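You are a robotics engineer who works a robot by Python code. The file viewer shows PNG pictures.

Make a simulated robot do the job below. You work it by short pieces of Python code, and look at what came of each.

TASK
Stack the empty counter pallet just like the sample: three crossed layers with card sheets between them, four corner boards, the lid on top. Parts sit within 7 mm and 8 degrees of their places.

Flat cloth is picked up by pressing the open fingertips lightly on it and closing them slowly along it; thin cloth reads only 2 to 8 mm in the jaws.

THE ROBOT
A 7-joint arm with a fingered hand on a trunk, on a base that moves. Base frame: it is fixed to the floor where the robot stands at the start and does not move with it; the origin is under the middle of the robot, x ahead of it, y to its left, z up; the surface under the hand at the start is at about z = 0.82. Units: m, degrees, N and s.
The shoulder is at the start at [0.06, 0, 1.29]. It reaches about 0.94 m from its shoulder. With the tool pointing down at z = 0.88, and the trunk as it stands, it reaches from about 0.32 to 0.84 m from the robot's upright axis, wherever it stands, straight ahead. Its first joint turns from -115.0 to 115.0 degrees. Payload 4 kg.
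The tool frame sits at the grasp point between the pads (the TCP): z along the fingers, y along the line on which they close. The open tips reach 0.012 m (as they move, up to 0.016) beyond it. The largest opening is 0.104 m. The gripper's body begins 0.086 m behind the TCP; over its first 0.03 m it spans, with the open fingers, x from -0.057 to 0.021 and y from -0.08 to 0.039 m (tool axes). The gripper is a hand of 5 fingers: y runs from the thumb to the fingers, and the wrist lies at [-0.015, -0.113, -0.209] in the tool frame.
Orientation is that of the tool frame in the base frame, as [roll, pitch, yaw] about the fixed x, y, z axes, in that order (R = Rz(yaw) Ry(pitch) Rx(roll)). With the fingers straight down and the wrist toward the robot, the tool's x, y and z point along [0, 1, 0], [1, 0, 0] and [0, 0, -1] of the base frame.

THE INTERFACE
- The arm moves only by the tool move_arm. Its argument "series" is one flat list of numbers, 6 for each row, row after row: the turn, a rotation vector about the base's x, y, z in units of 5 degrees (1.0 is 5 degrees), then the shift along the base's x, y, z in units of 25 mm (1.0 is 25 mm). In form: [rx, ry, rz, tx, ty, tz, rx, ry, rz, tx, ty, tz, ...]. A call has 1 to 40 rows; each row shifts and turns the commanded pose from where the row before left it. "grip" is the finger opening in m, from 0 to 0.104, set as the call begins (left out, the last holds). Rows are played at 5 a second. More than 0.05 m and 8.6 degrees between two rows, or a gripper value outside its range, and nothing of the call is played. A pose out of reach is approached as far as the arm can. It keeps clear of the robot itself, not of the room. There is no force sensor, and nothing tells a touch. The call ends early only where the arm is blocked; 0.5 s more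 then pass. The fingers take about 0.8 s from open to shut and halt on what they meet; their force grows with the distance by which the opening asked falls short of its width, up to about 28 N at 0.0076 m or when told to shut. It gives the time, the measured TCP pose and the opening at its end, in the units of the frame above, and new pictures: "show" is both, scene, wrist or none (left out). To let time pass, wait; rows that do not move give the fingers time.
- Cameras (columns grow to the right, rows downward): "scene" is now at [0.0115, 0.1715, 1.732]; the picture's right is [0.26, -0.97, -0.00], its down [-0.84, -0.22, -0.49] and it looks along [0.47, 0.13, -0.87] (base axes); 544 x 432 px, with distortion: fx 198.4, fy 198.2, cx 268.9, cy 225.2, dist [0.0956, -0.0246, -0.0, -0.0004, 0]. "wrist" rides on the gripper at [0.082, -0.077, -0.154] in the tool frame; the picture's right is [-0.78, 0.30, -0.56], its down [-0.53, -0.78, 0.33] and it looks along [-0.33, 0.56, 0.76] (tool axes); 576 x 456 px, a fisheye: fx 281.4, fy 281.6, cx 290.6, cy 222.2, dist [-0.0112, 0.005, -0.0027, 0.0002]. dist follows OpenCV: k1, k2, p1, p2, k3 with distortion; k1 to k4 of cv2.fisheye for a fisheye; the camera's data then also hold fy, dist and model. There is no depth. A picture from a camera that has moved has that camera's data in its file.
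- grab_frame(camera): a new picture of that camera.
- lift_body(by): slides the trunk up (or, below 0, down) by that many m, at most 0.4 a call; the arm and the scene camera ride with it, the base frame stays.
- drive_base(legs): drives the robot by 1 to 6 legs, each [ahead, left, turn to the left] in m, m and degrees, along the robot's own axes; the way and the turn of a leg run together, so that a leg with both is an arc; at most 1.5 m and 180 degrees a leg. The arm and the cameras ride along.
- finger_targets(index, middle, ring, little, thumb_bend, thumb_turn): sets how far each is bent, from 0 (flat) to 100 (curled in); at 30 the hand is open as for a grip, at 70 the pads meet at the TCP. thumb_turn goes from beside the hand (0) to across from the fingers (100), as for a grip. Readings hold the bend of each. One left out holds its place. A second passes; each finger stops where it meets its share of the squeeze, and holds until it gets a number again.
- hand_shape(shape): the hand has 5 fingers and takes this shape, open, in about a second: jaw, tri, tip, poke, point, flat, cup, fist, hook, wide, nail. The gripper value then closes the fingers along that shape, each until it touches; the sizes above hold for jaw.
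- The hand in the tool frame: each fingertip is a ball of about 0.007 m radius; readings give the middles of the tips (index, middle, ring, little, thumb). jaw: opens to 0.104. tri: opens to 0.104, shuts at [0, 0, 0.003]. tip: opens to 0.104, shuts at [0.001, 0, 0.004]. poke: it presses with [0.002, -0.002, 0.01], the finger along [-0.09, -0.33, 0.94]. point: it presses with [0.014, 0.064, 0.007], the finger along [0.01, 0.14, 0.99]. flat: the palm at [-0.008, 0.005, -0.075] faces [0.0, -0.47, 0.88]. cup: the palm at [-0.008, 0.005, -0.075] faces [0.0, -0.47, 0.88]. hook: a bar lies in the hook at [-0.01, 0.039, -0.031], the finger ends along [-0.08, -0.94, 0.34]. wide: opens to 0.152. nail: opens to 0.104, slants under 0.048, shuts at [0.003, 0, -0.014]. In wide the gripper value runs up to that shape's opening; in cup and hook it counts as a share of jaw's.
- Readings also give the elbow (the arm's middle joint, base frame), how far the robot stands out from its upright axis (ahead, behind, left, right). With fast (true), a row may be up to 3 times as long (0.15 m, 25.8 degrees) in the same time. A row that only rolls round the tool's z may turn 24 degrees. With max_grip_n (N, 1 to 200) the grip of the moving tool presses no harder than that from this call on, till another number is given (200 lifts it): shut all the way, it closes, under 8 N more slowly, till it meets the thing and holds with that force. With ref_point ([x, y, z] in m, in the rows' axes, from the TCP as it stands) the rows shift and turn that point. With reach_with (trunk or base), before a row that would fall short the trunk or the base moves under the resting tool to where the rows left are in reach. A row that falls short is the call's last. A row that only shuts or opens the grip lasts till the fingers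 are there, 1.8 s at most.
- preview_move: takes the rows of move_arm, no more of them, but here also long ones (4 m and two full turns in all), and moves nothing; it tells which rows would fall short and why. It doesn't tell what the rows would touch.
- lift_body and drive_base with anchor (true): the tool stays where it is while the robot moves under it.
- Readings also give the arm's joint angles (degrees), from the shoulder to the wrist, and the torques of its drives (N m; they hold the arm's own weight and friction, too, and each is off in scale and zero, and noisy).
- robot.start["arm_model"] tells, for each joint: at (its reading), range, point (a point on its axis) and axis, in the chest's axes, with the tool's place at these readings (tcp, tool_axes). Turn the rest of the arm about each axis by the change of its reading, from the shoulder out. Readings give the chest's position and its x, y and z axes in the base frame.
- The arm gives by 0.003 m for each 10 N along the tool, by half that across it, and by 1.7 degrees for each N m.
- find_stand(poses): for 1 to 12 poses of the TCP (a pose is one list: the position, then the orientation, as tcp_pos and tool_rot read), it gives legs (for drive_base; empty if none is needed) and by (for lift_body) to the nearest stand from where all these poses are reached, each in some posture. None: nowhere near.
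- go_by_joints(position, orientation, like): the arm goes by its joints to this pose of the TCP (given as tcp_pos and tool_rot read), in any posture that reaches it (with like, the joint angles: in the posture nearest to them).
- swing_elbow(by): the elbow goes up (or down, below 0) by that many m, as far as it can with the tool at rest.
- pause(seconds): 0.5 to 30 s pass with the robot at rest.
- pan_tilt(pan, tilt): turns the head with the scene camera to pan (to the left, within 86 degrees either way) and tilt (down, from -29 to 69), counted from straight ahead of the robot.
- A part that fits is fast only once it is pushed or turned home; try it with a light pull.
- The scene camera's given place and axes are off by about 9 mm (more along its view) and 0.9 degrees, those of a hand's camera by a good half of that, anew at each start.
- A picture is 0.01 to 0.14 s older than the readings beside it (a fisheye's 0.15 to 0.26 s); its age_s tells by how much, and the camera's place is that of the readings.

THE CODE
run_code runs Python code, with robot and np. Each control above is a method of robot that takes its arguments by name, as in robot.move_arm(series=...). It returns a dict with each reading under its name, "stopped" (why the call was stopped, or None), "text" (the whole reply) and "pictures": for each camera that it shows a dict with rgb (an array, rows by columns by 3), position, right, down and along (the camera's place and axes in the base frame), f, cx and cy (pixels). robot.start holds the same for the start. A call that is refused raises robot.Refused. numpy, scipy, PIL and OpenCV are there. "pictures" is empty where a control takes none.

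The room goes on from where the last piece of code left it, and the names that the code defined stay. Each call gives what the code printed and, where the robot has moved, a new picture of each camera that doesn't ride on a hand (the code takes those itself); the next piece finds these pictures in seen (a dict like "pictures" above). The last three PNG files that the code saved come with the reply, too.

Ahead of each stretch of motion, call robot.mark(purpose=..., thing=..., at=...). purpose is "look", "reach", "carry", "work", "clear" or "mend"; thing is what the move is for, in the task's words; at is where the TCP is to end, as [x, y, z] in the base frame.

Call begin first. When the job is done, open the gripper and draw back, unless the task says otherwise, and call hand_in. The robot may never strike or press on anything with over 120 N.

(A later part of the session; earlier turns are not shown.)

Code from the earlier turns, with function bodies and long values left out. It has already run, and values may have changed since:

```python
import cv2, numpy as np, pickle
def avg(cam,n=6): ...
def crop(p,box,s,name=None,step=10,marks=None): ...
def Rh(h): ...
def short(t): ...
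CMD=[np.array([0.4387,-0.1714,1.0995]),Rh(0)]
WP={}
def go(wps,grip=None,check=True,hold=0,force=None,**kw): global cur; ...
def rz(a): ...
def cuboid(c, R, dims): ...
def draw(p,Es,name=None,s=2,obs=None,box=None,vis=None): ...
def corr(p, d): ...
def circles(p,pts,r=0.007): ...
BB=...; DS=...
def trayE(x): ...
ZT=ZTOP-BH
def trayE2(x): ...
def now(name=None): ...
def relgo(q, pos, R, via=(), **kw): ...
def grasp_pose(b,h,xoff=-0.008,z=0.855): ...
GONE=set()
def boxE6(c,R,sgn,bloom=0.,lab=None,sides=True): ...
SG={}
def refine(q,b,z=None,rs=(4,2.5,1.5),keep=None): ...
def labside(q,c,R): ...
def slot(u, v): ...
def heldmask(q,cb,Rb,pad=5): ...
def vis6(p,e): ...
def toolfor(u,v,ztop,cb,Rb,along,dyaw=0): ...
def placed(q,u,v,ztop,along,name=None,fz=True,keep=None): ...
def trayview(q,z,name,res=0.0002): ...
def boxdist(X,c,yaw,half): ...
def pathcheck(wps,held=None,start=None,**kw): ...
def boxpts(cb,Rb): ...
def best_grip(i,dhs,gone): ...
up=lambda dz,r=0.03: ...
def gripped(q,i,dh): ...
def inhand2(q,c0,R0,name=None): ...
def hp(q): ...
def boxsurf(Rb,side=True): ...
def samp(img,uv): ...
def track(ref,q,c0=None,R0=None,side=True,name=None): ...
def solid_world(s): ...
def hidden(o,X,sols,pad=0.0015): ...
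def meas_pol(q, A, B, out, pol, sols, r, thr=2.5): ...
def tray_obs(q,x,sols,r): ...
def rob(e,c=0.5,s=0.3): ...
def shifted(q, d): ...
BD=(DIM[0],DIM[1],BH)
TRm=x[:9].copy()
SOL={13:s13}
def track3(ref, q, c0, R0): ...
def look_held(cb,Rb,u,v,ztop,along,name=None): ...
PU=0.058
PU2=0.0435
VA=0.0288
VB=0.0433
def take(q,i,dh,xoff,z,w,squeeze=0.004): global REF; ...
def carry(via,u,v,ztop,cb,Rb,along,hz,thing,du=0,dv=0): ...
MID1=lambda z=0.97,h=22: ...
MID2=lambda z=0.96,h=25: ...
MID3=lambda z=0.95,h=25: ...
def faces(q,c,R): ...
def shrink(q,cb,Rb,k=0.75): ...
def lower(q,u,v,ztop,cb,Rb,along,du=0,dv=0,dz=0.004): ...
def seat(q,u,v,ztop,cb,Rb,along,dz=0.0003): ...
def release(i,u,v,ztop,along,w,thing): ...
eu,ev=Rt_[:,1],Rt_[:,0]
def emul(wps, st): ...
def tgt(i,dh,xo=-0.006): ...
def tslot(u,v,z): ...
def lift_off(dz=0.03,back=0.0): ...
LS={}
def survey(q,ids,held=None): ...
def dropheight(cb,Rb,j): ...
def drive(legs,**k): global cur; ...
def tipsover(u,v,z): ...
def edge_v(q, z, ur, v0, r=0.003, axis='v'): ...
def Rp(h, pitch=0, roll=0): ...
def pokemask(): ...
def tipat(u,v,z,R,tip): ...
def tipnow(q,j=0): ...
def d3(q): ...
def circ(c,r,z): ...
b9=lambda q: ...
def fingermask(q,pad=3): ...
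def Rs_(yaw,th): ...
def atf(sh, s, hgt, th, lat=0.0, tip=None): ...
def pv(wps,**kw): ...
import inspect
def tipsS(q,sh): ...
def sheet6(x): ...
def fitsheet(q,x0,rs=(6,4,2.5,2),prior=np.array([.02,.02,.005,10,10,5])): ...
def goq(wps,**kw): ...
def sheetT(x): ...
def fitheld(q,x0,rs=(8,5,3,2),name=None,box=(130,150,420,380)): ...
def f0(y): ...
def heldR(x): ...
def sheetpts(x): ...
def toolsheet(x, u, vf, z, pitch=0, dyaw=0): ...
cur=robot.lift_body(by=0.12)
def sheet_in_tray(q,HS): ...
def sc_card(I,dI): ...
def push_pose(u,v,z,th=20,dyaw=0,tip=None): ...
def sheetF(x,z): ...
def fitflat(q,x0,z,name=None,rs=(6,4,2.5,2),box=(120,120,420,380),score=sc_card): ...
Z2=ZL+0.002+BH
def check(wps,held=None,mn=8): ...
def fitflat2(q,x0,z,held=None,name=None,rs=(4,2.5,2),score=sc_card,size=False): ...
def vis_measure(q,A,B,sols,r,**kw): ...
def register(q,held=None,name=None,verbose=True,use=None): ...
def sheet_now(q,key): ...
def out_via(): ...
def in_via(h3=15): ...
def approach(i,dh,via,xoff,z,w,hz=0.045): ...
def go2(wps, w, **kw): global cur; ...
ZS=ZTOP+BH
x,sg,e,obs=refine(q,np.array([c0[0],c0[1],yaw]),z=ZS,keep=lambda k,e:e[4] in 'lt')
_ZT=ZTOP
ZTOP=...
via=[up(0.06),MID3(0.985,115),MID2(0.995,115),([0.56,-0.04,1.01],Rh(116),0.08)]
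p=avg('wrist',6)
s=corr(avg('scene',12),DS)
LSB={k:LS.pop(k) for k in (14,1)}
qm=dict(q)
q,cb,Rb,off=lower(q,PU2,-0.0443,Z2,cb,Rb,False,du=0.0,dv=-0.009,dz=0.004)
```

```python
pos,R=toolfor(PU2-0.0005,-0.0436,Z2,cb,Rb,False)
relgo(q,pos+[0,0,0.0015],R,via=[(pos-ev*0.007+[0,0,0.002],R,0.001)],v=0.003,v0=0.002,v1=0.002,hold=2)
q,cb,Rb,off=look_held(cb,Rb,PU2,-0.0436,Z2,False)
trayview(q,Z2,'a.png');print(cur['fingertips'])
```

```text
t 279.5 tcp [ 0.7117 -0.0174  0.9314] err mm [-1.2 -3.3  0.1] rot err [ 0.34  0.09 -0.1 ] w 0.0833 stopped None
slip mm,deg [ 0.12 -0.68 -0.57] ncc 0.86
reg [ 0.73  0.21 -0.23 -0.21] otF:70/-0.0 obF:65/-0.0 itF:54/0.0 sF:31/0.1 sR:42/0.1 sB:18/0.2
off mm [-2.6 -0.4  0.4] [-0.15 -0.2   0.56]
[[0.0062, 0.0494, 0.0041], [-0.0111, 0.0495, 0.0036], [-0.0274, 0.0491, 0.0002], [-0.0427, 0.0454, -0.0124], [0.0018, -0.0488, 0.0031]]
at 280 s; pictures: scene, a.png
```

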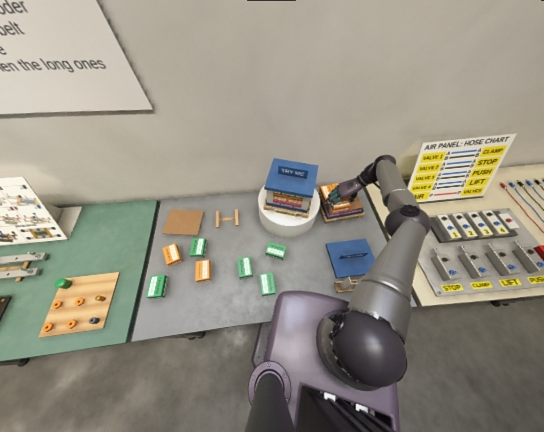

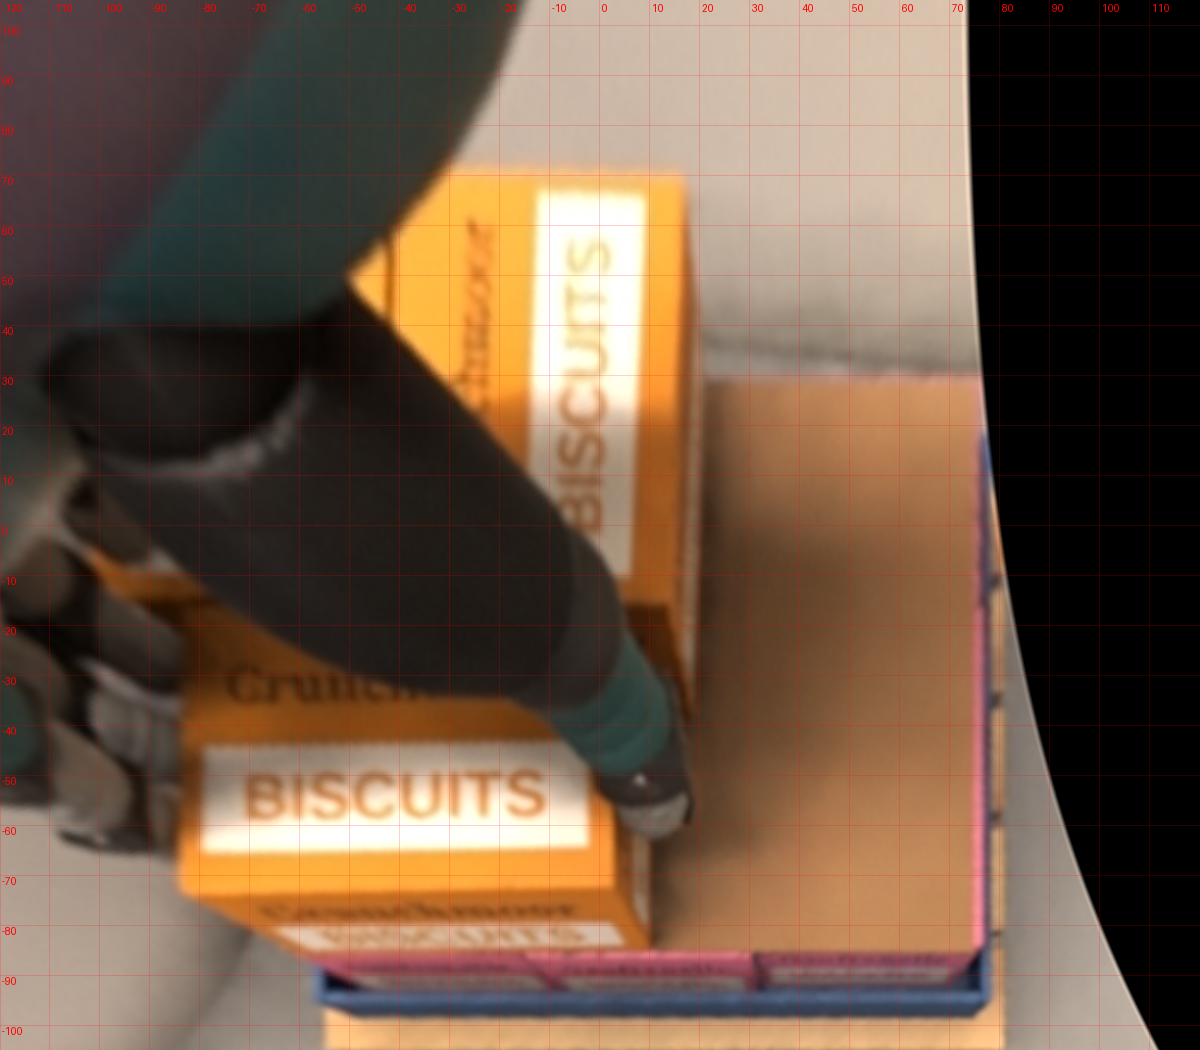

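```python
pos,R=toolfor(PU2+0.0005,-0.0434,Z2,cb,Rb,False)
relgo(q,pos+[0,0,0.0012],R,v=0.002,v0=0.002,v1=0.002,hold=2)
q,cb,Rb,off=look_held(cb,Rb,PU2,-0.0436,Z2,False)
if abs(off[:2]).max()<0.0018:
    q=release(0,PU2,-VB,Z2,False,0.100,'orange box');LS[0]=labside(q,*solid_world(SOL[0])[:2])
    qm=dict(q);qm['mask']=fingermask(q);print(placed(qm,0.013,0.028,Z2,True))
```

```text
t 281.0 tcp [ 0.7089 -0.0154  0.9319] err mm [-3.1 -4.5 -0.2] rot err [ 0.59  0.05 -0.04] w 0.081 stopped None
slip mm,deg [-0.47  0.25 -0.19] ncc 0.85
reg [ 1.45  0.73 -0.46 -0.13] otF:70/-0.0 obF:65/0.0 itF:55/0.1 sF:33/-0.2 sR:36/0.2 sB:16/0.6
off mm [1.1 0.5 1.3] [-0.09 -0.22  0.32]
t 282.4 tcp [ 0.7094 -0.0135  0.9329] err mm [-2.6 -2.6  0.8] rot err [0.14 0.05 0.05] w 0.0943 stopped None
[33.0, 31.0, 31.0, 31.0, 35.0, 97.0] [[0.0065, 0.0552, 0.0031], [-0.0107, 0.0571, 0.0043], [-0.0267, 0.0574, -0.0003], [-0.0422, 0.0553, -0.0187], [0.0004, -0.0572, 0.0019]]
reg [ 0.26  0.53 -0.32 -0.14] otF:70/-0.0 obF:65/-0.0 itF:54/0.2 sL:5/0.2 sF:69/-0.2 sR:36/0.1 sB:16/0.9
placed: du 1.2 dv -1.0 dz 0.0 dyaw 0.44 (0.25, 138)
placed: du 1.2 dv 1.8 dz 0.0 dyaw -1.92 (0.15, 57)
[ 0.0142  0.0298  0.9321 -1.9212]
at 282 s; pictures: scene, a.png
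```

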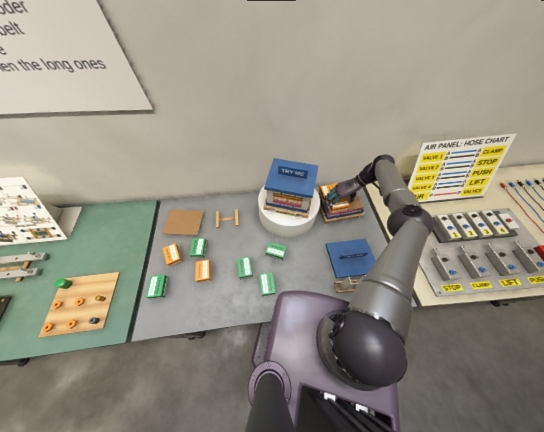

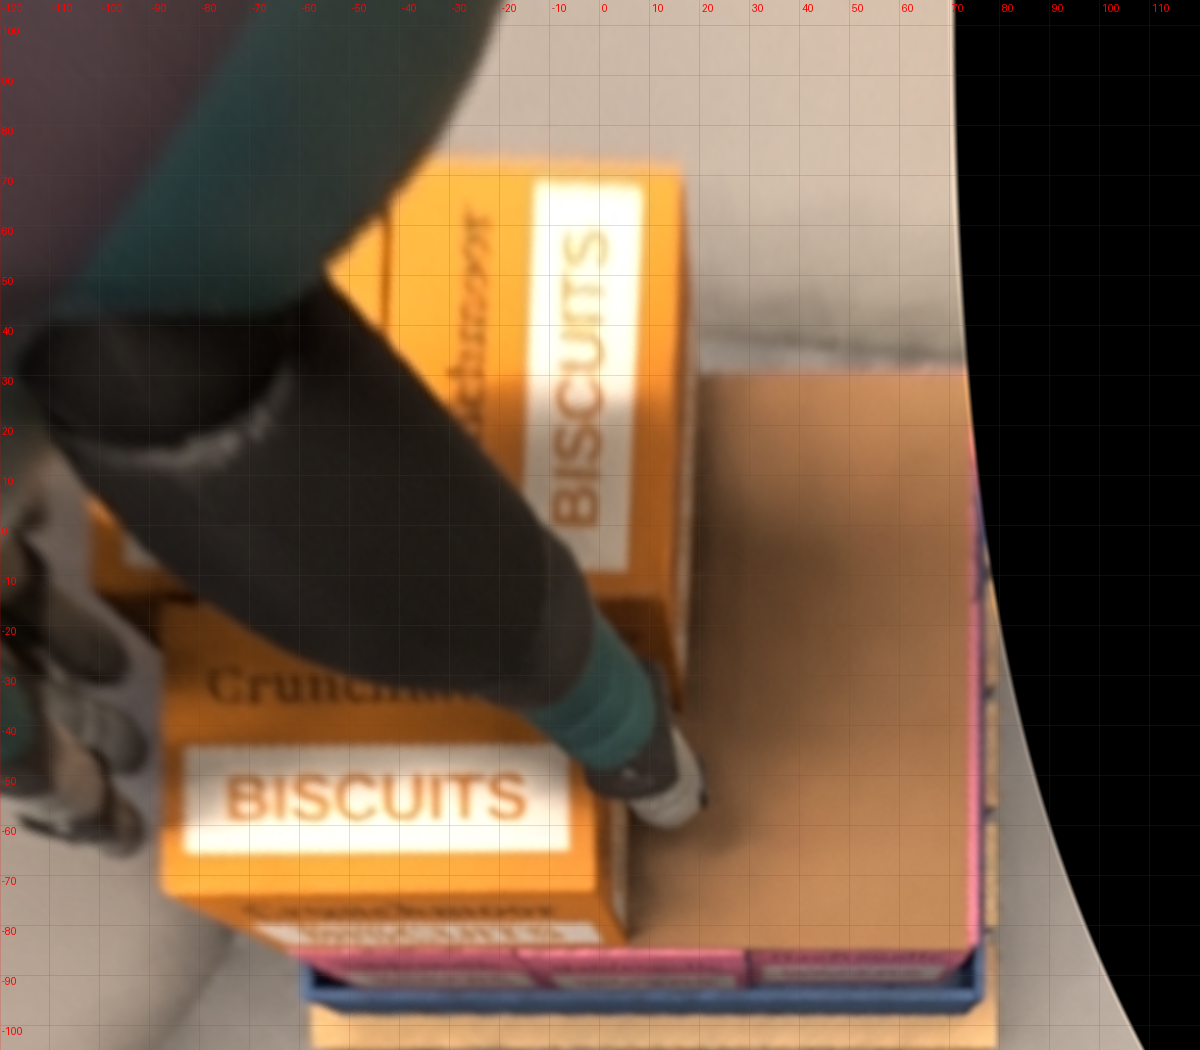

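```python
SOL[1]=(0.0142,0.0298,Z2,-1.9,BD);SOL[14]=(0.0727,0.029,Z2,-1.9,BD)
t_=np.linspace(0,2*np.pi,73);PC=np.array([0.665,0.229])
Es=[(np.r_[PC+0.15*np.array([np.cos(a),np.sin(a)]),z],np.r_[PC+0.15*np.array([np.cos(b),np.sin(b)]),z]) for z in (0.951,ZT) for a,b in zip(t_[:-1],t_[1:])]
draw(q,Es,'a.png',3,None,(100,0,480,300))
TF=np.array([-0.0025,0.056,0.0037])
for h,pt in ((116,10),(108,9),(100,9),(108,5)):
    R=Rp(h,pt);wps=[up(0.022,0.008),(tipat(0.113,0.029,Z2+0.018,R,TF),R,0.005),(tipat(0.113,0.029,Z2-0.006,R,TF),R,0.002),(tipat(0.094,0.029,Z2-0.006,R,TF),R)]
    print(h,pt,short(pv(wps))[:120],pathcheck(wps))
```

```text
116 10 would fall short: row 2, 3, 4 (row 2: joint 4 at its end (1 is at the shoulder); short by 0.027 m and 3.0 degrees; no cl {'boards': 269, 'sign': 210, 'sample': 1, 'ssign': 87, 'pedestal': 1, 'wall': 67}
108 9 would fall short: row 3, 4 (row 3: joint 4 at its end (1 is at the shoulder); short by 0.012 m and 0.0 degrees; no clear {'boards': 269, 'sign': 210, 'sample': 2, 'ssign': 87, 'pedestal': -2, 'wall': 80}
100 9 every row is in reach |  {'boards': 269, 'sign': 210, 'sample': 3, 'ssign': 85, 'pedestal': -4, 'wall': 77}
108 5 would fall short: row 2, 3, 4 (row 2: joint 4 at its end (1 is at the shoulder); short by 0.013 m and 2.0 degrees; no cl {'boards': 269, 'sign': 210, 'sample': 10, 'ssign': 92, 'pedestal': -2, 'wall': 81}
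at 282 s; pictures: scene, a.png
```

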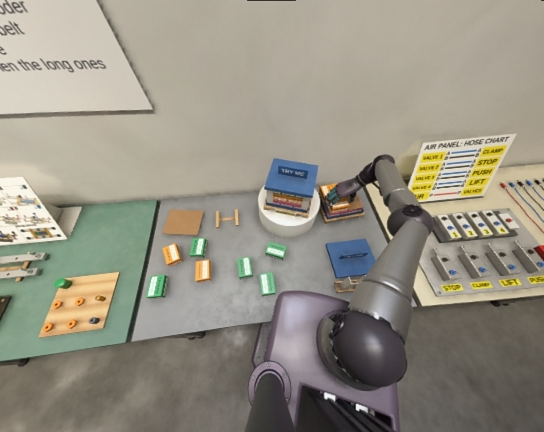

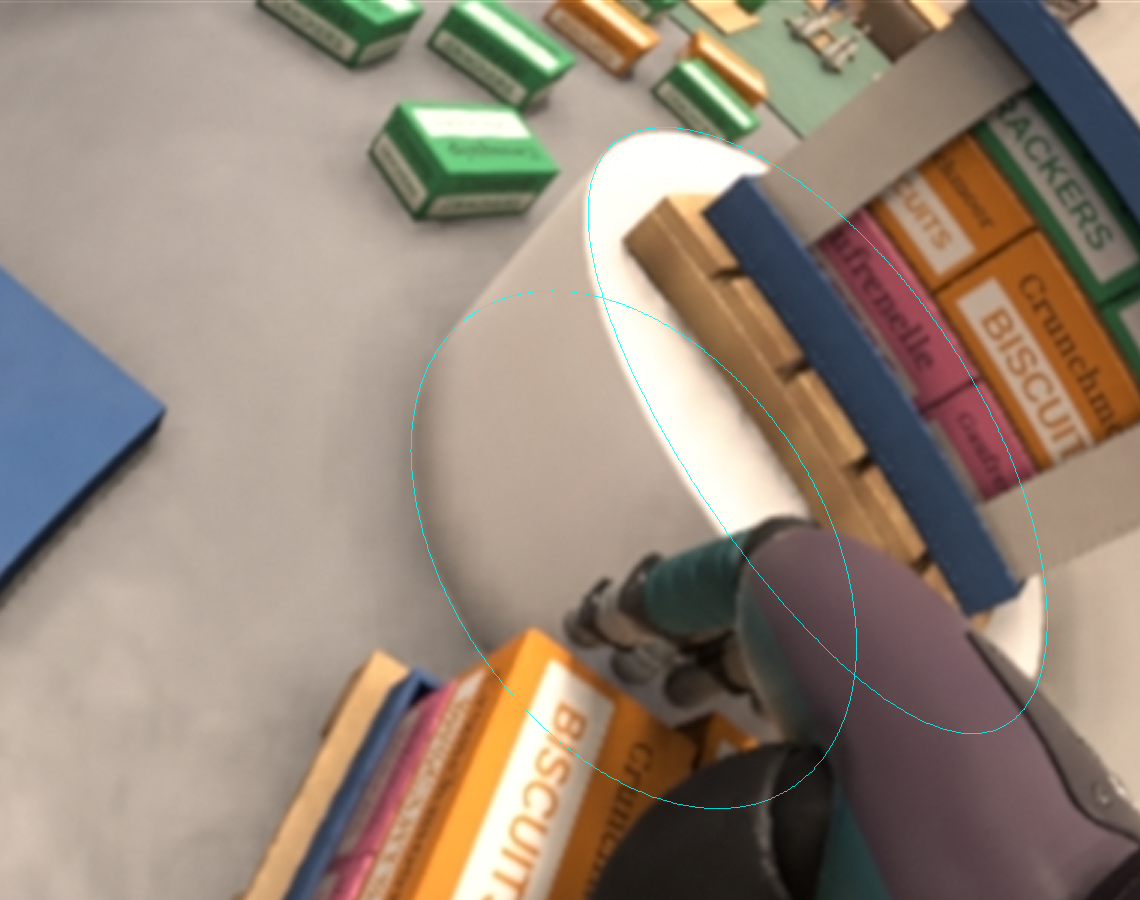

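```python
TPT=np.array([0.014,0.063,0.0]);R=Rp(88,2)
robot.mark(purpose='mend',thing='orange box',at=[float(a) for a in tipat(0.094,0.027,Z2-0.005,R,TPT)])
p0=tipat(0.110,0.027,Z2+0.028,R,TPT)
wps=[up(0.03,0.01),(p0,R)];print(short(pv(wps+[(p0-[0,0,0.033],R),(tipat(0.094,0.027,Z2-0.005,R,TPT),R)])),pathcheck(wps))
relgo(q,p0,R,via=[(q['tt']+[0,0,0.032],q['tR'],0.012)],v=0.03,v0=0.01)
cur=robot.hand_shape(shape='point');print(cur['fingertips'],cur['bend'])
q=now();q=register(q,use=[0]);qm=dict(q);qm['mask']=fingermask(q)
a=placed(qm,*SOL[14][:2],Z2,True);print(a);print([tipnow(q,j) for j in range(5)])
draw(q,list(cuboid(*solid_world(SOL[14]))[:4])+list(cuboid(*solid_world(SOL[1]))[:4])+circles(q,[q['tt']+q['tR']@t for t in q['tips']]),'a.png',3,None,(130,100,480,400))
```

```text
every row is in reach |  {'boards': 269, 'sign': 210, 'sample': 30, 'ssign': 103, 'pedestal': 8, 'wall': 73}
t 284.7 tcp [0.7637 0.0166 0.9627] err mm [-1.7 -2.6  0.4] rot err [ 0.24  0.14 -0.14] w 0.0936 stopped None
[[0.0149, 0.0658, -0.0008], [-0.0098, -0.0069, -0.055], [-0.0251, -0.0089, -0.06], [-0.0375, -0.0111, -0.0614], [0.0165, 0.0382, -0.0245]] [27.0, 99.0, 98.0, 96.0, 89.0, 53.0]
reg [ 1.32 -0.28 -0.22 -0.03] itF:64/-0.0 b0:7/-0.0 b0:34/-0.1 b0:8/0.0 b0:33/-0.1 sF:29/-0.1 sR:46/0.0 sB:14/0.8
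placed: du 1.0 dv 0.5 dz -0.0 dyaw -1.21 (0.19, 47)
[ 0.0737  0.0295  0.9321 -1.2135]
[array([112.4,  27. , 961.2]), array([  38.3,   15.1, 1017.8]), array([  29.4,   27.7, 1022.8]), array([  21.6,   37.6, 1024.3]), array([ 89.6,  12.9, 985.8])]
at 286 s; pictures: scene, a.png
```

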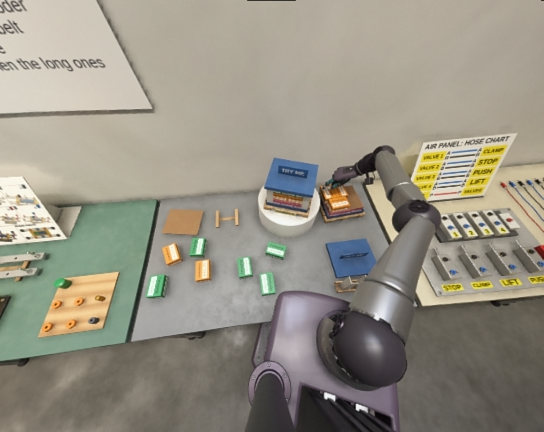

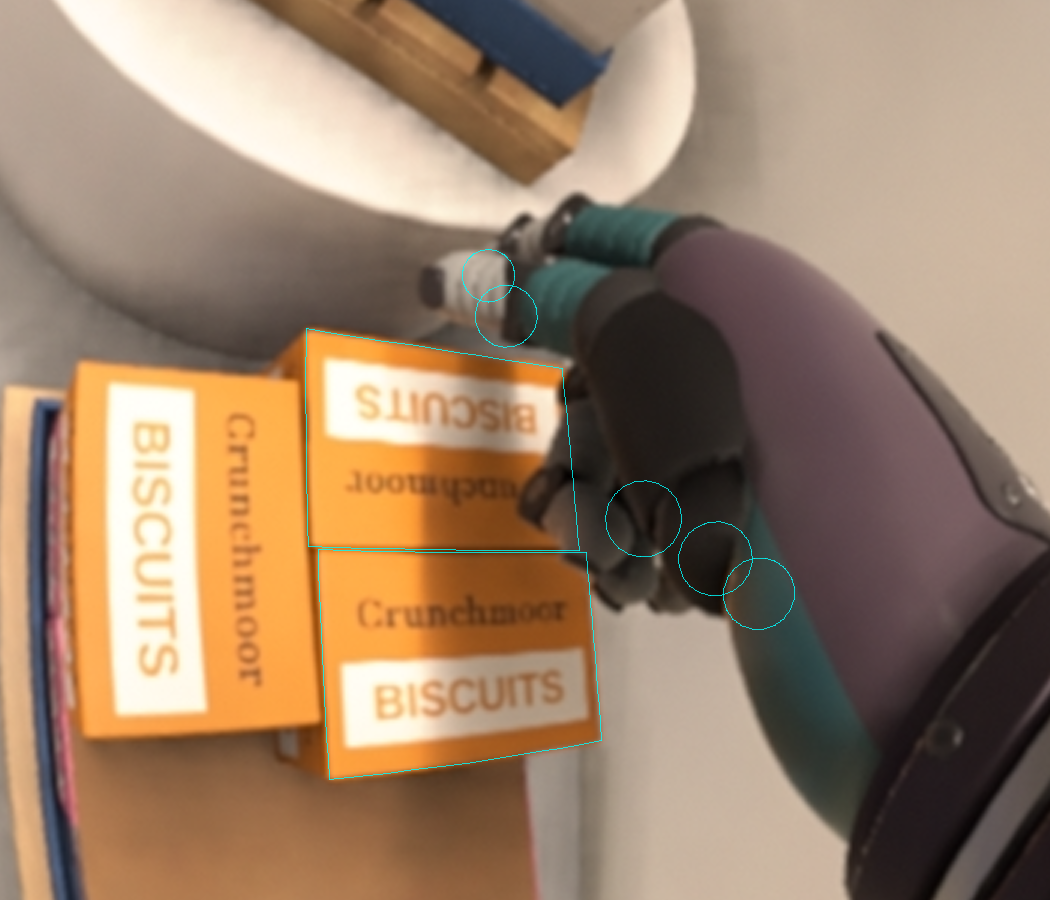

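```python
q=register(now(),use=[0]);TPT=np.array(q['tips'][0]);R=q['tR']
via=[(tipat(0.1125,0.028,Z2-0.005,R,TPT),R,0.002)]
relgo(q,tipat(0.0945,0.028,Z2-0.005,R,TPT),R,via=via,v=0.01,v0=0.008,v1=0.002,acc=0.0012,hold=3)
q=register(now(),use=[]);print(tipnow(q,0),tipnow(q,4));qm=dict(q);qm['mask']=fingermask(q)
SOL[14]=(0.0585,0.029,Z2,-1,BD);SOL[1]=(0.0003,0.0298,Z2,-1,BD);LS.update(LSB)
trayview(q,Z2,'a.png')
for i in (14,1,0): 
    s=SOL[i];print(i,placed(qm,s[0],s[1],Z2,abs(s[3])<45))
```

```text
reg [ 1.32 -0.28 -0.25 -0.03] itF:64/-0.0 b0:7/-0.0 b0:34/-0.0 b0:8/0.0 b0:33/-0.1 sF:29/-0.1 sR:46/-0.0 sB:14/0.8
t 288.9 tcp [0.7732 0.0008 0.9286] err mm [-1.  -2.7  0.4] rot err [ 0.23  0.04 -0.14] w 0.0959 stopped None
reg [ 1.5  -0.86 -0.6   0.01] itF:73/0.0 sF:35/-0.1 sR:52/0.2 sB:14/0.3
[ 90.3  27.5 925.8] [ 65.5   9.  953.8]
placed: du -3.0 dv 0.3 dz -0.0 dyaw -1.29 (0.29, 36)
14 [ 0.0555  0.0293  0.9321 -1.2894]
placed: du 0.0 dv -0.4 dz -0.0 dyaw -2.15 (0.15, 17)
1 [ 0.0003  0.0294  0.9321 -2.1509]
placed: du -0.5 dv -0.1 dz 0.0 dyaw 0.32 (0.17, 222)
0 [ 0.0442 -0.0444  0.9321  0.3179]
at 289 s; pictures: scene, a.png
```

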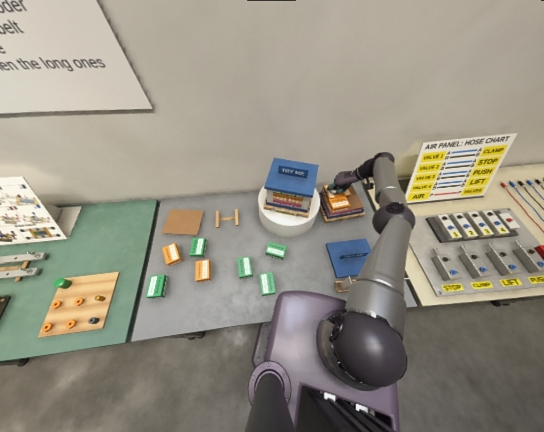

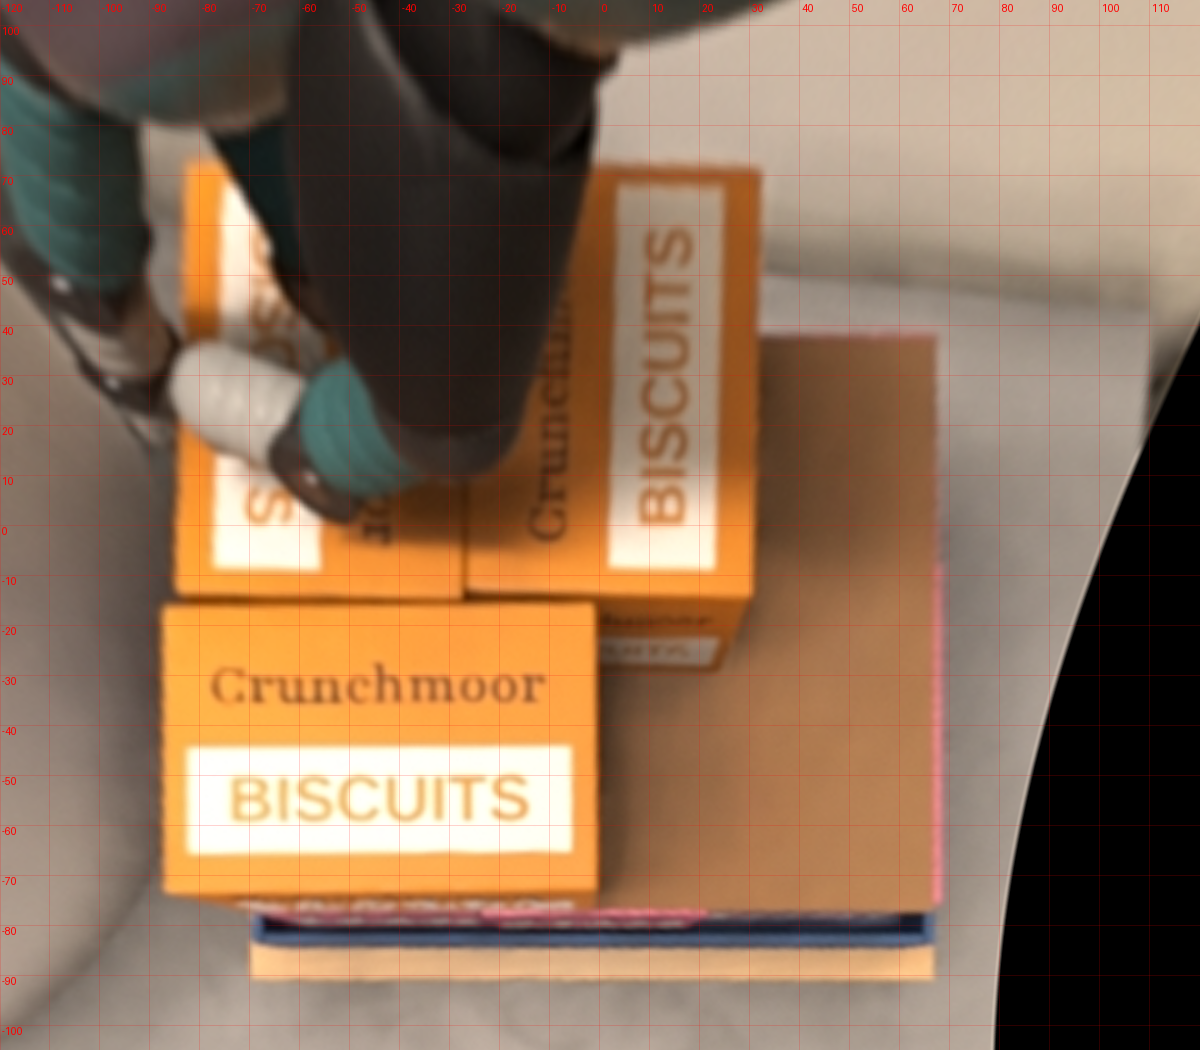

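```python
for i,u0 in ((14,0.0555),(1,-0.0025)):
    a=placed(qm,u0,0.0293,Z2,True,keep=lambda k,e:e[4]=='l');SOL[i]=(a[0],a[1],Z2,a[3],BD)
print(best_grip(7,(0,),GONE),best_grip(5,(0,90),GONE))
i=7;pos,R=grasp_pose(BB[i],BB[i][2],-0.006,0.855)
via=[(CMD[0]+eu*0.003+[0,0,0.008],CMD[1],0.003),(CMD[0]+eu*0.002+[0,0,0.05],CMD[1],0.025),([0.60,-0.05,1.0],Rh(60),0.08),MID2(0.97,45),MID3(0.96,41)]
wps=via+[(pos+[0,0,0.08],R,0.03),(pos+[0,0,0.045],R)];check(wps,None,5)
robot.mark(purpose='reach',thing='orange box',at=[float(a) for a in pos])
go(wps,v=0.045);cur=robot.hand_shape(shape='jaw');cur=robot.pause(seconds=0.5);print(cur['fingertips'],cur['joint angles'])
q=now();x,sg,e,obs=refine(q,BB[i]);print(x,np.round((x[:2]-BB[i][:2])*1000,1),e)
draw(q,boxE6(np.r_[x[:2],ZTOP],rz(x[2]),sg),'a.png',2,obs,None,vis6)
```

```text
placed: du 0.2 dv 0.3 dz 0.0 dyaw -1.02 (0.06, 11)
placed: du -0.2 dv -0.0 dz 0.0 dyaw -1.44 (0.02, 14)
[(41, 0.104, [32.9, 36.4, 39.9]), (41, 0.098, [34.6, 37.9, 41.3])] [(24, 0.104, [0.6, 3.0, 4.4]), (24, 0.098, [3.1, 5.1, 7.4]), (114, 0.082, [54.0, 48.0, 42.1, 37.2]), (114, 0.074, [53.4, 47.4, 41.5, 36.6]), (114, 0.07, [53.1, 47.1, 41.2, 36.3])]
path {'boards': 105, 'sign': 96, 'sample': 23, 'ssign': 109, 'pedestal': 18, 'wall': 66}
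t 295.4 tcp [0.2846 0.6972 0.9007] err mm [-4.2 -2.3  0.7] rot err [ 0.12 -0.29 -0.21] w 0.0959 stopped None
[[0.0054, 0.0587, 0.0019], [-0.011, 0.0586, 0.0041], [-0.0274, 0.0592, 0.0009], [-0.0429, 0.0562, -0.0193], [0.0001, -0.0602, 0.0018]] [-67.1, 87.0, 34.5, 47.2, 89.1, -43.4, -91.4]
[ 0.2925  0.6943 41.5806] [ 0.1 -0.4] (0.23, 134)
at 297 s; pictures: scene, a.png
```

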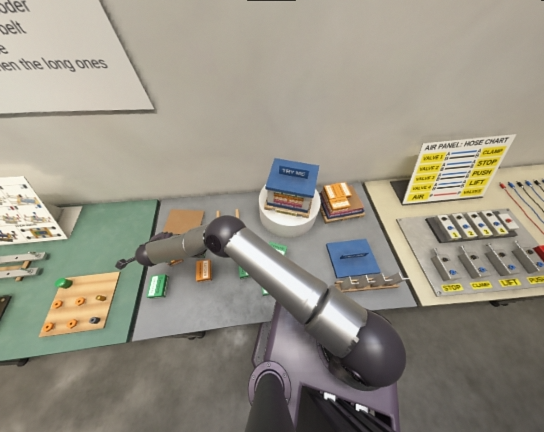

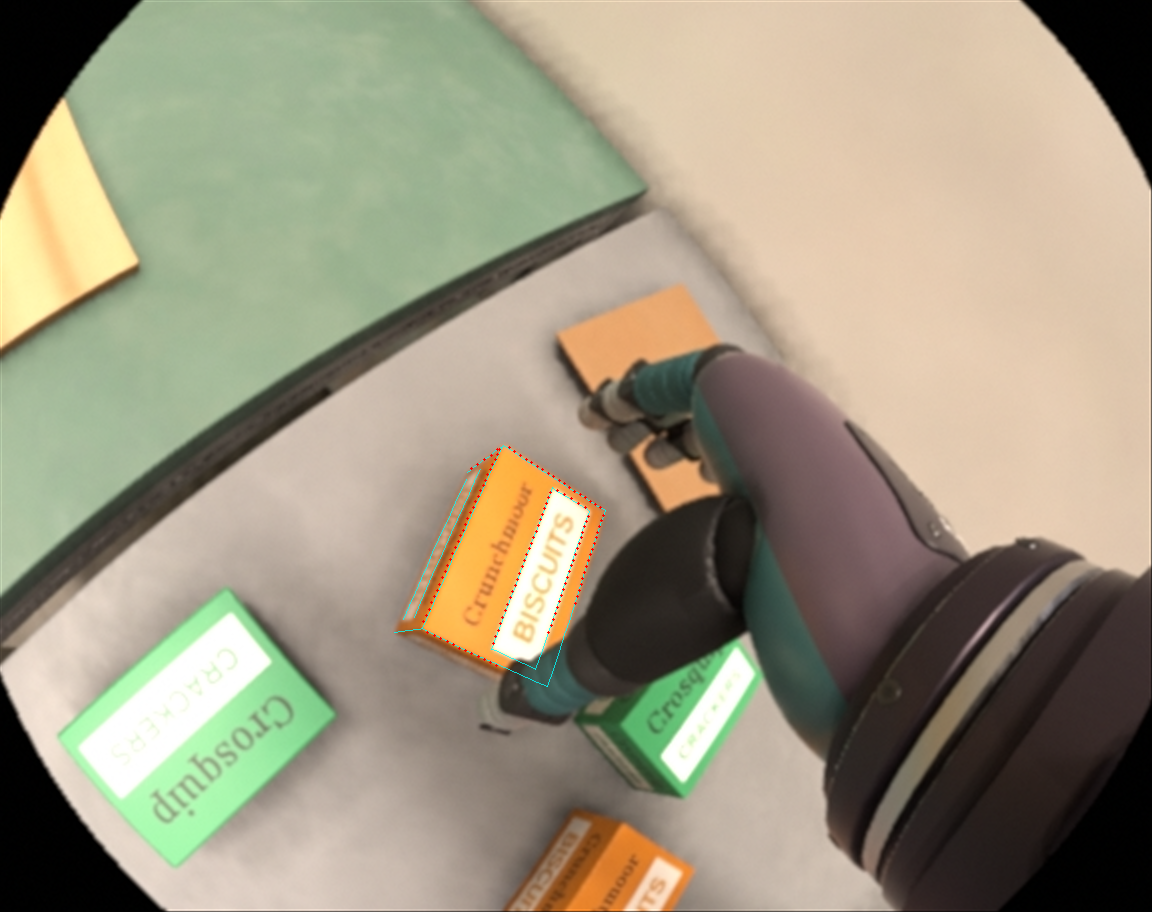

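```python
BB[7]=x;SG[7]=sg
cb,Rb=take(q,7,0,-0.006,0.855,0.104)
q,cb,Rb=carry(in_via(35),-PU,VA,Z2,cb,Rb,True,0.048,'orange box',du=-0.004,dv=0.002)
cb,Rb=shrink(q,cb,Rb)
q,cb,Rb,off=lower(q,-PU,VA,Z2,cb,Rb,True,du=-0.007,dv=0.0005,dz=0.004)
trayview(q,Z2,'a.png');
```

```text
clear (np.float64(35.1), 2)
t 300.2 tcp [0.2898 0.6976 0.8547] err mm [-2.4 -4.5  0.1] rot err [ 0.   -0.55 -0.35] w 0.0964 stopped None
box in tool [-4.7 -0.5 -4.6] (0.34, 102) err [ 0.8 -1.2 -0.8]
gripped [-4.7 -0.5 -4.6] [ 0.17  0.16 -0.05] (0.34, 102)
t 302.3 tcp [0.29   0.6979 0.8547] err mm [-2.2 -4.2  0.1] rot err [ 0.   -0.55 -0.35] w 0.086 stopped None
[38.0, 38.0, 38.0, 42.0, 37.0, 98.0] [[0.0057, 0.0474, 0.0055], [-0.0105, 0.0486, 0.004], [-0.0273, 0.0489, 0.0006], [-0.0419, 0.0445, -0.0132], [0.0011, -0.0464, 0.0042]]
path {'boards': 91, 'sign': 87, 'sample': 32, 'ssign': 127, 'pedestal': 34, 'wall': 46}
t 309.4 tcp [ 0.8282 -0.0707  0.975 ] err mm [-1.9 -3.1 -0.9] rot err [ 0.11 -0.32 -0.38] w 0.085 stopped None
track mm [-4.8  1.4 -4.8] deg [ 0.71 -0.52  0.26] ncc 0.91 7000
reg [0.73 0.25 0.31 0.02] b0:8/0.0 b0:35/0.3 b0:7/-0.2 b0:34/-0.2 b14:6/-0.1 b14:29/-0.4 b14:7/-0.1 b14:29/0.4 b1:6/-0.5 b1:28/0.3 b1:7/1.3 b1:29/0.0 sF:27/0.1 sR:16/-1.0
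off mm [-6.1  1.7 47. ] [-0.74  0.23 -0.7 ] [[0.0048, 0.0485, 0.003], [-0.0105, 0.0486, 0.004], [-0.0269, 0.0478, -0.0003], [-0.0419, 0.0445, -0.0132], [-0.0003, -0.0482, 0.0042]]
slip mm,deg [-0.01 -0.03  0.11] ncc 0.94
t 310.6 tcp [ 0.8276 -0.072   0.9301] err mm [-1.8 -3.1 -2.9] rot err [ 0.07 -0.19 -0.29] w 0.0856 stopped None
slip mm,deg [ 0.21 -0.05  0.35] ncc 0.94
reg [ 1.26 -0.26  1.23 -0.  ] b0:10/-0.1 b0:44/0.2 b0:10/-0.5 b0:43/-0.3 b14:7/-0.3 b14:34/-0.7 b14:9/-0.2 b14:34/0.7 b1:7/-0.4 b1:4/0.4 b1:9/1.5 b1:33/0.1 sF:33/-0.0 sR:13/-1.3
off mm [-5.7  0.8  4.5] [ 0.03  0.14 -0.2 ]
at 311 s; pictures: scene, b.png, a.png
```

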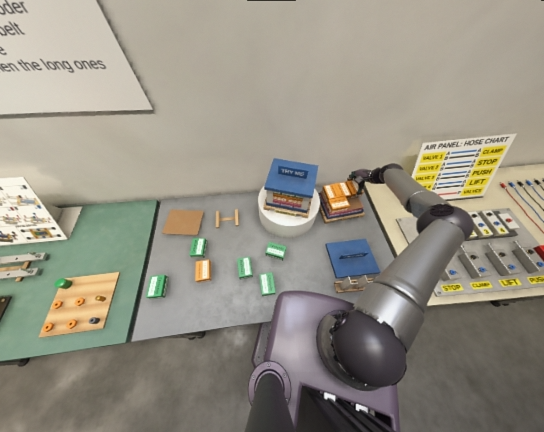

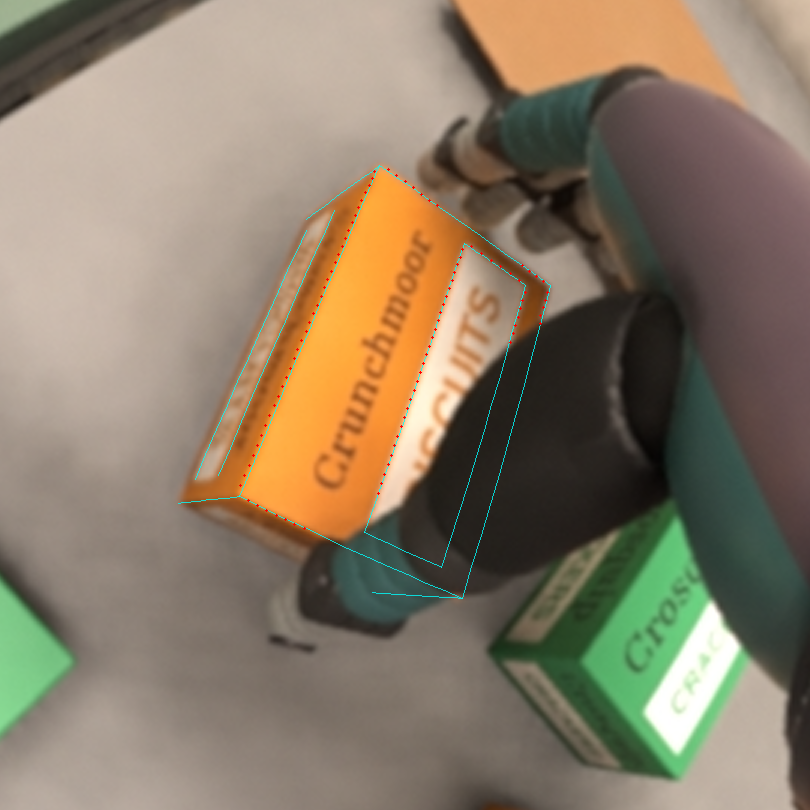

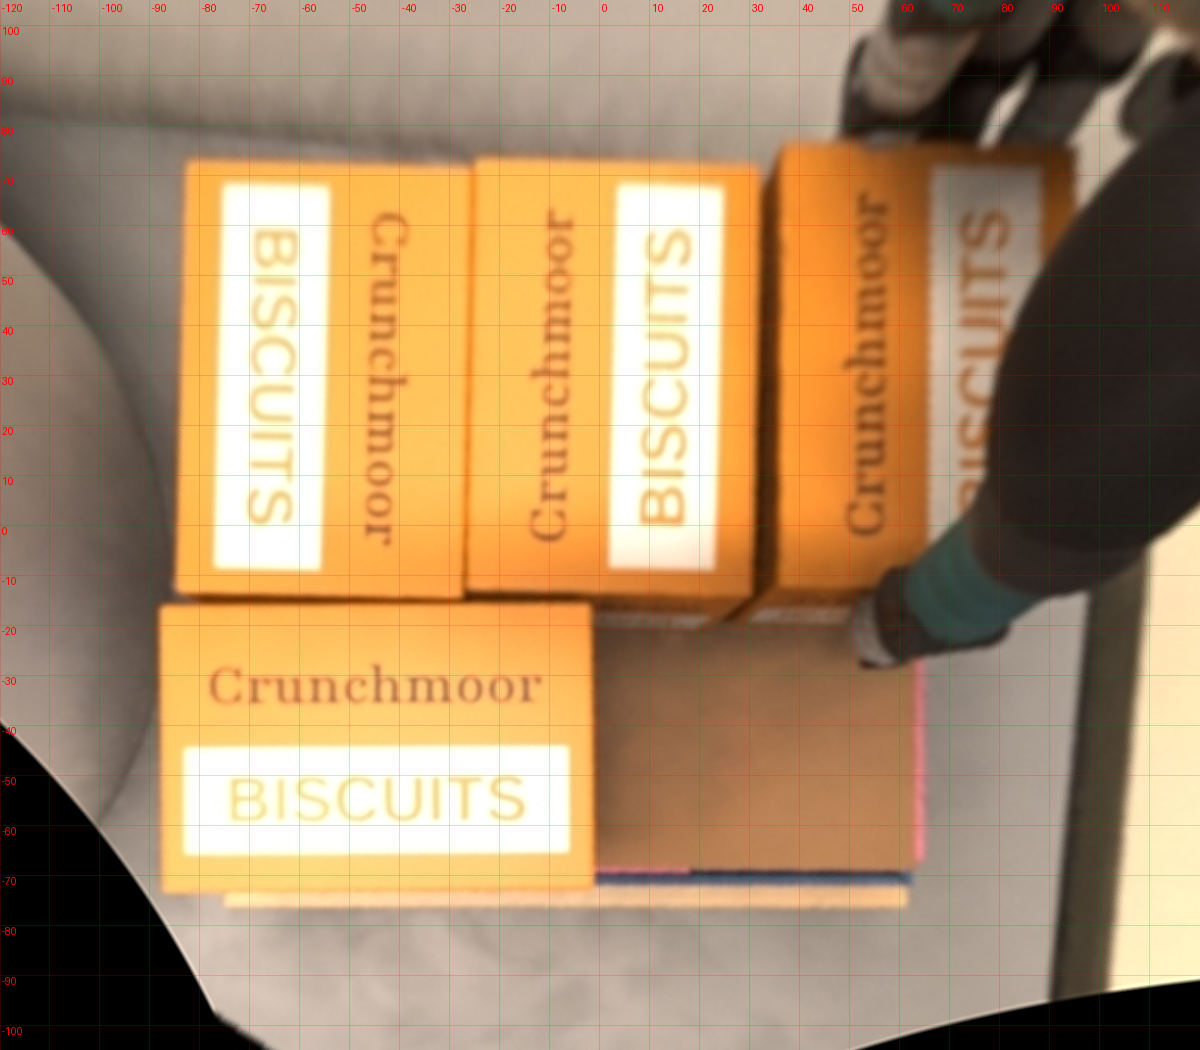

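```python
LSB={k:LS.pop(k) for k in (14,1)}
pos,R=toolfor(-0.0581,VA+0.0002,Z2,cb,Rb,True)
relgo(q,pos+[0,0,0.0015],R,via=[(pos-eu*0.004+[0,0,0.002],R,0.001)],v=0.002,v0=0.002,v1=0.0015,hold=2)
q,cb,Rb,off=look_held(cb,Rb,-PU,VA,Z2,True)
if abs(off[:2]).max()<0.0015:
    q=release(7,-PU,VA,Z2,True,0.100,'orange box');LS[7]=labside(q,*solid_world(SOL[7])[:2])
    SOL[14]=(0.057,)+SOL[14][1:];SOL[1]=(-0.0005,)+SOL[1][1:];survey(q,[14,1])
else: trayview(q,Z2,'a.png')
```

```text
t 311.8 tcp [ 0.8265 -0.0682  0.9291] err mm [ 0.2 -4.  -0.9] rot err [-0.09 -0.01 -0.49] w 0.0855 stopped None
slip mm,deg [-0.09  0.04  0.  ] ncc 0.95
reg [ 0.94  0.12  0.93 -0.03] b0:10/-0.1 b0:45/-0.1 b0:10/0.0 b0:44/-0.1 sF:31/-0.2 sR:14/-0.7
off mm [-1.4  0.5  2. ] [-0.05  0.18 -0.34]
t 313.0 tcp [ 0.8262 -0.0679  0.9292] err mm [-0.1 -3.7 -0.8] rot err [-0.09 -0.01 -0.39] w 0.0969 stopped None
[33.0, 32.0, 31.0, 34.0, 34.0, 98.0] [[0.0061, 0.0548, 0.0034], [-0.011, 0.056, 0.0043], [-0.0282, 0.0583, 0.0], [-0.0423, 0.0546, -0.0171], [-0.0002, -0.0586, 0.002]]
reg [ 1.24  0.08  0.57 -0.04] b0:10/-0.1 b0:45/0.1 b0:10/-0.0 b0:44/0.0 sF:31/-0.2 sR:17/-0.9
placed: du -0.2 dv -0.5 dz -0.0 dyaw -0.18 (0.37, 104)
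14 placed: du 0.4 dv -0.6 dz -0.0 dyaw -0.33 (0.11, 85)
    -> [57.4 29. ] -0.33
1 placed: du 0.0 dv 0.4 dz -0.0 dyaw -0.22 (0.15, 82)
    -> [-0.5 29.7] -0.22
at 313 s; pictures: scene, a.png
```

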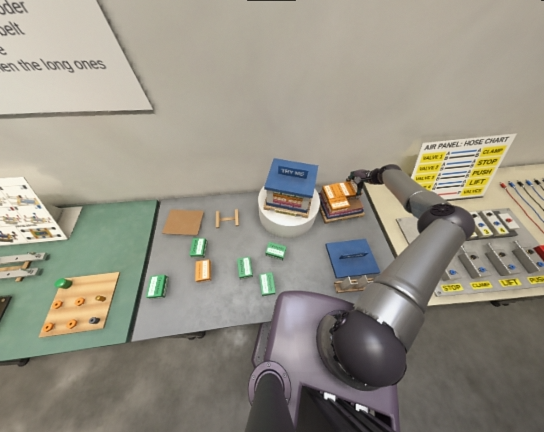

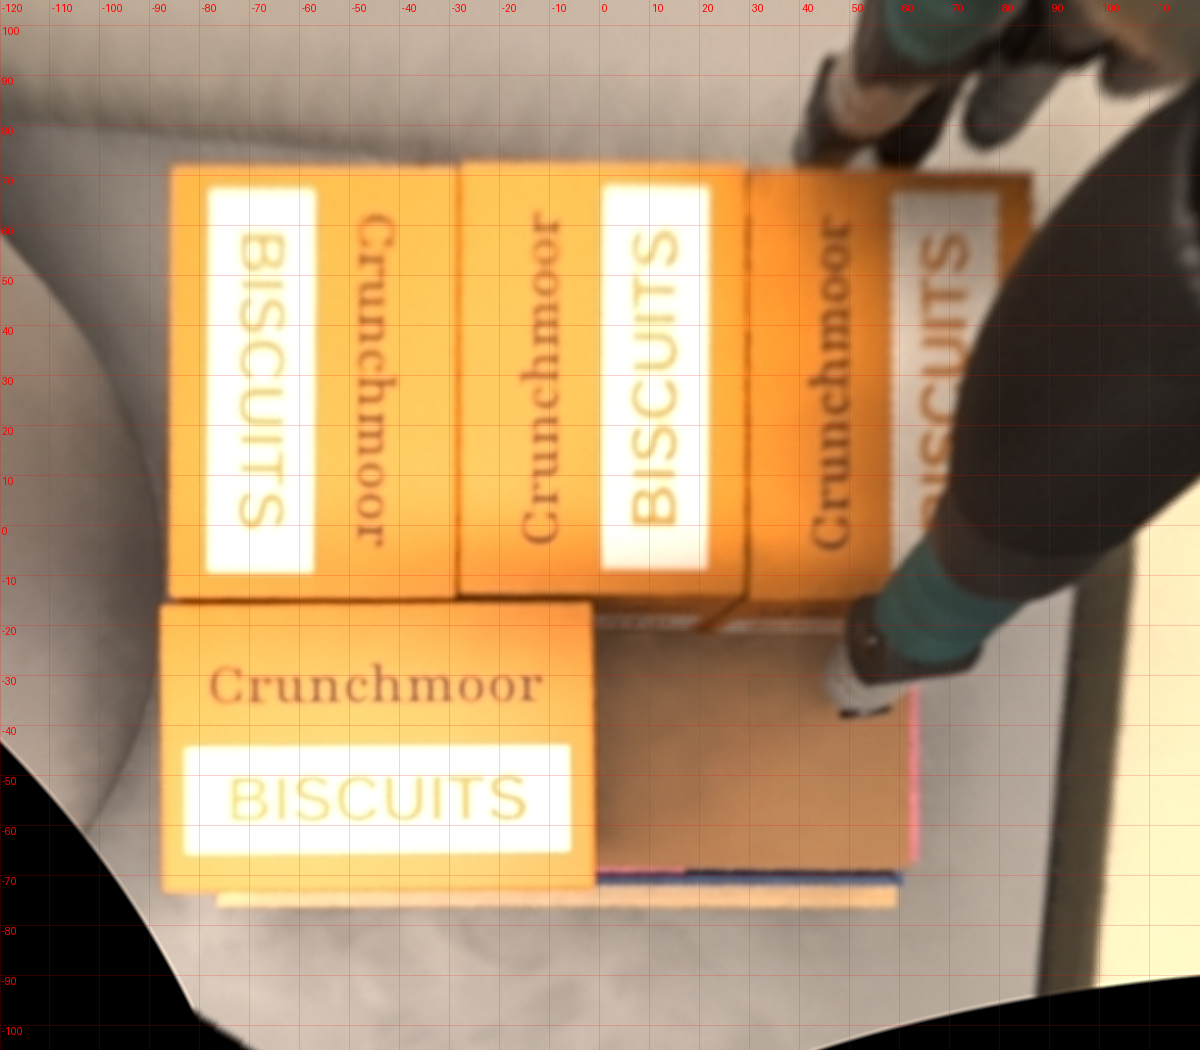

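```python
def go2(wps,w,**kw):
    return go(wps,grip=w if w>=cur['gripper_width']-0.001 else None,**kw)
src=inspect.getsource(take).replace("relgo(q,pos,R,via=via,v=0.02,v1=0.008)","relgo(q,pos,R,via=via,v=0.02,v1=0.008,grip=w if abs(w-0.104)>0.002 else None)");exec(src);SRC_take=src
BB[5]=np.array([0.2535,0.526,24.0])
via=out_via()+[MID2(0.97,45),MID3(0.95,85)]
q=approach(5,90,via,-0.004,0.8574,0.074);print(cur['joint angles'])
cb,Rb=take(q,5,90,-0.004,0.8574,0.074,0.005)
```

```text
path {'boards': 104, 'sign': 93, 'sample': 25, 'ssign': 118, 'pedestal': 18, 'wall': 47}
t 319.0 tcp [0.2488 0.5216 0.9027] err mm [-0.8 -3.2  0.3] rot err [ 0.05  0.13 -0.3 ] w 0.0969 stopped None
box 5 [ 0.2557  0.5247 23.6879] [ 2.2 -1.3] (0.24, 118)
[-37.3, 75.4, 38.1, 89.5, -25.9, 4.6, -44.5]
clear (np.float64(44.0), 11)
t 320.3 tcp [0.2518 0.5236 0.8568] err mm [-1.4 -4.1 -1. ] rot err [ 0.12  0.22 -0.26] w 0.0753 stopped None
box in tool [-4.1  2.  -2.2] (0.24, 120) err [ 0.1 -0.7 -0.7]
gripped [-4.1  2.  -2.2] [ 0.08 -0.08 -0.09] (0.24, 120)
t 321.8 tcp [0.2518 0.5236 0.8569] err mm [-1.4 -4.1 -0.9] rot err [ 0.12  0.22 -0.26] w 0.0531 stopped None
[50.0, 49.0, 50.0, 54.0, 51.0, 100.0] [[0.0059, 0.0337, 0.004], [-0.0107, 0.0346, 0.0038], [-0.028, 0.0337, -0.0006], [-0.0434, 0.0304, -0.0123], [-0.0003, -0.0346, 0.0038]]
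at 322 s; pictures: scene, b.png
```

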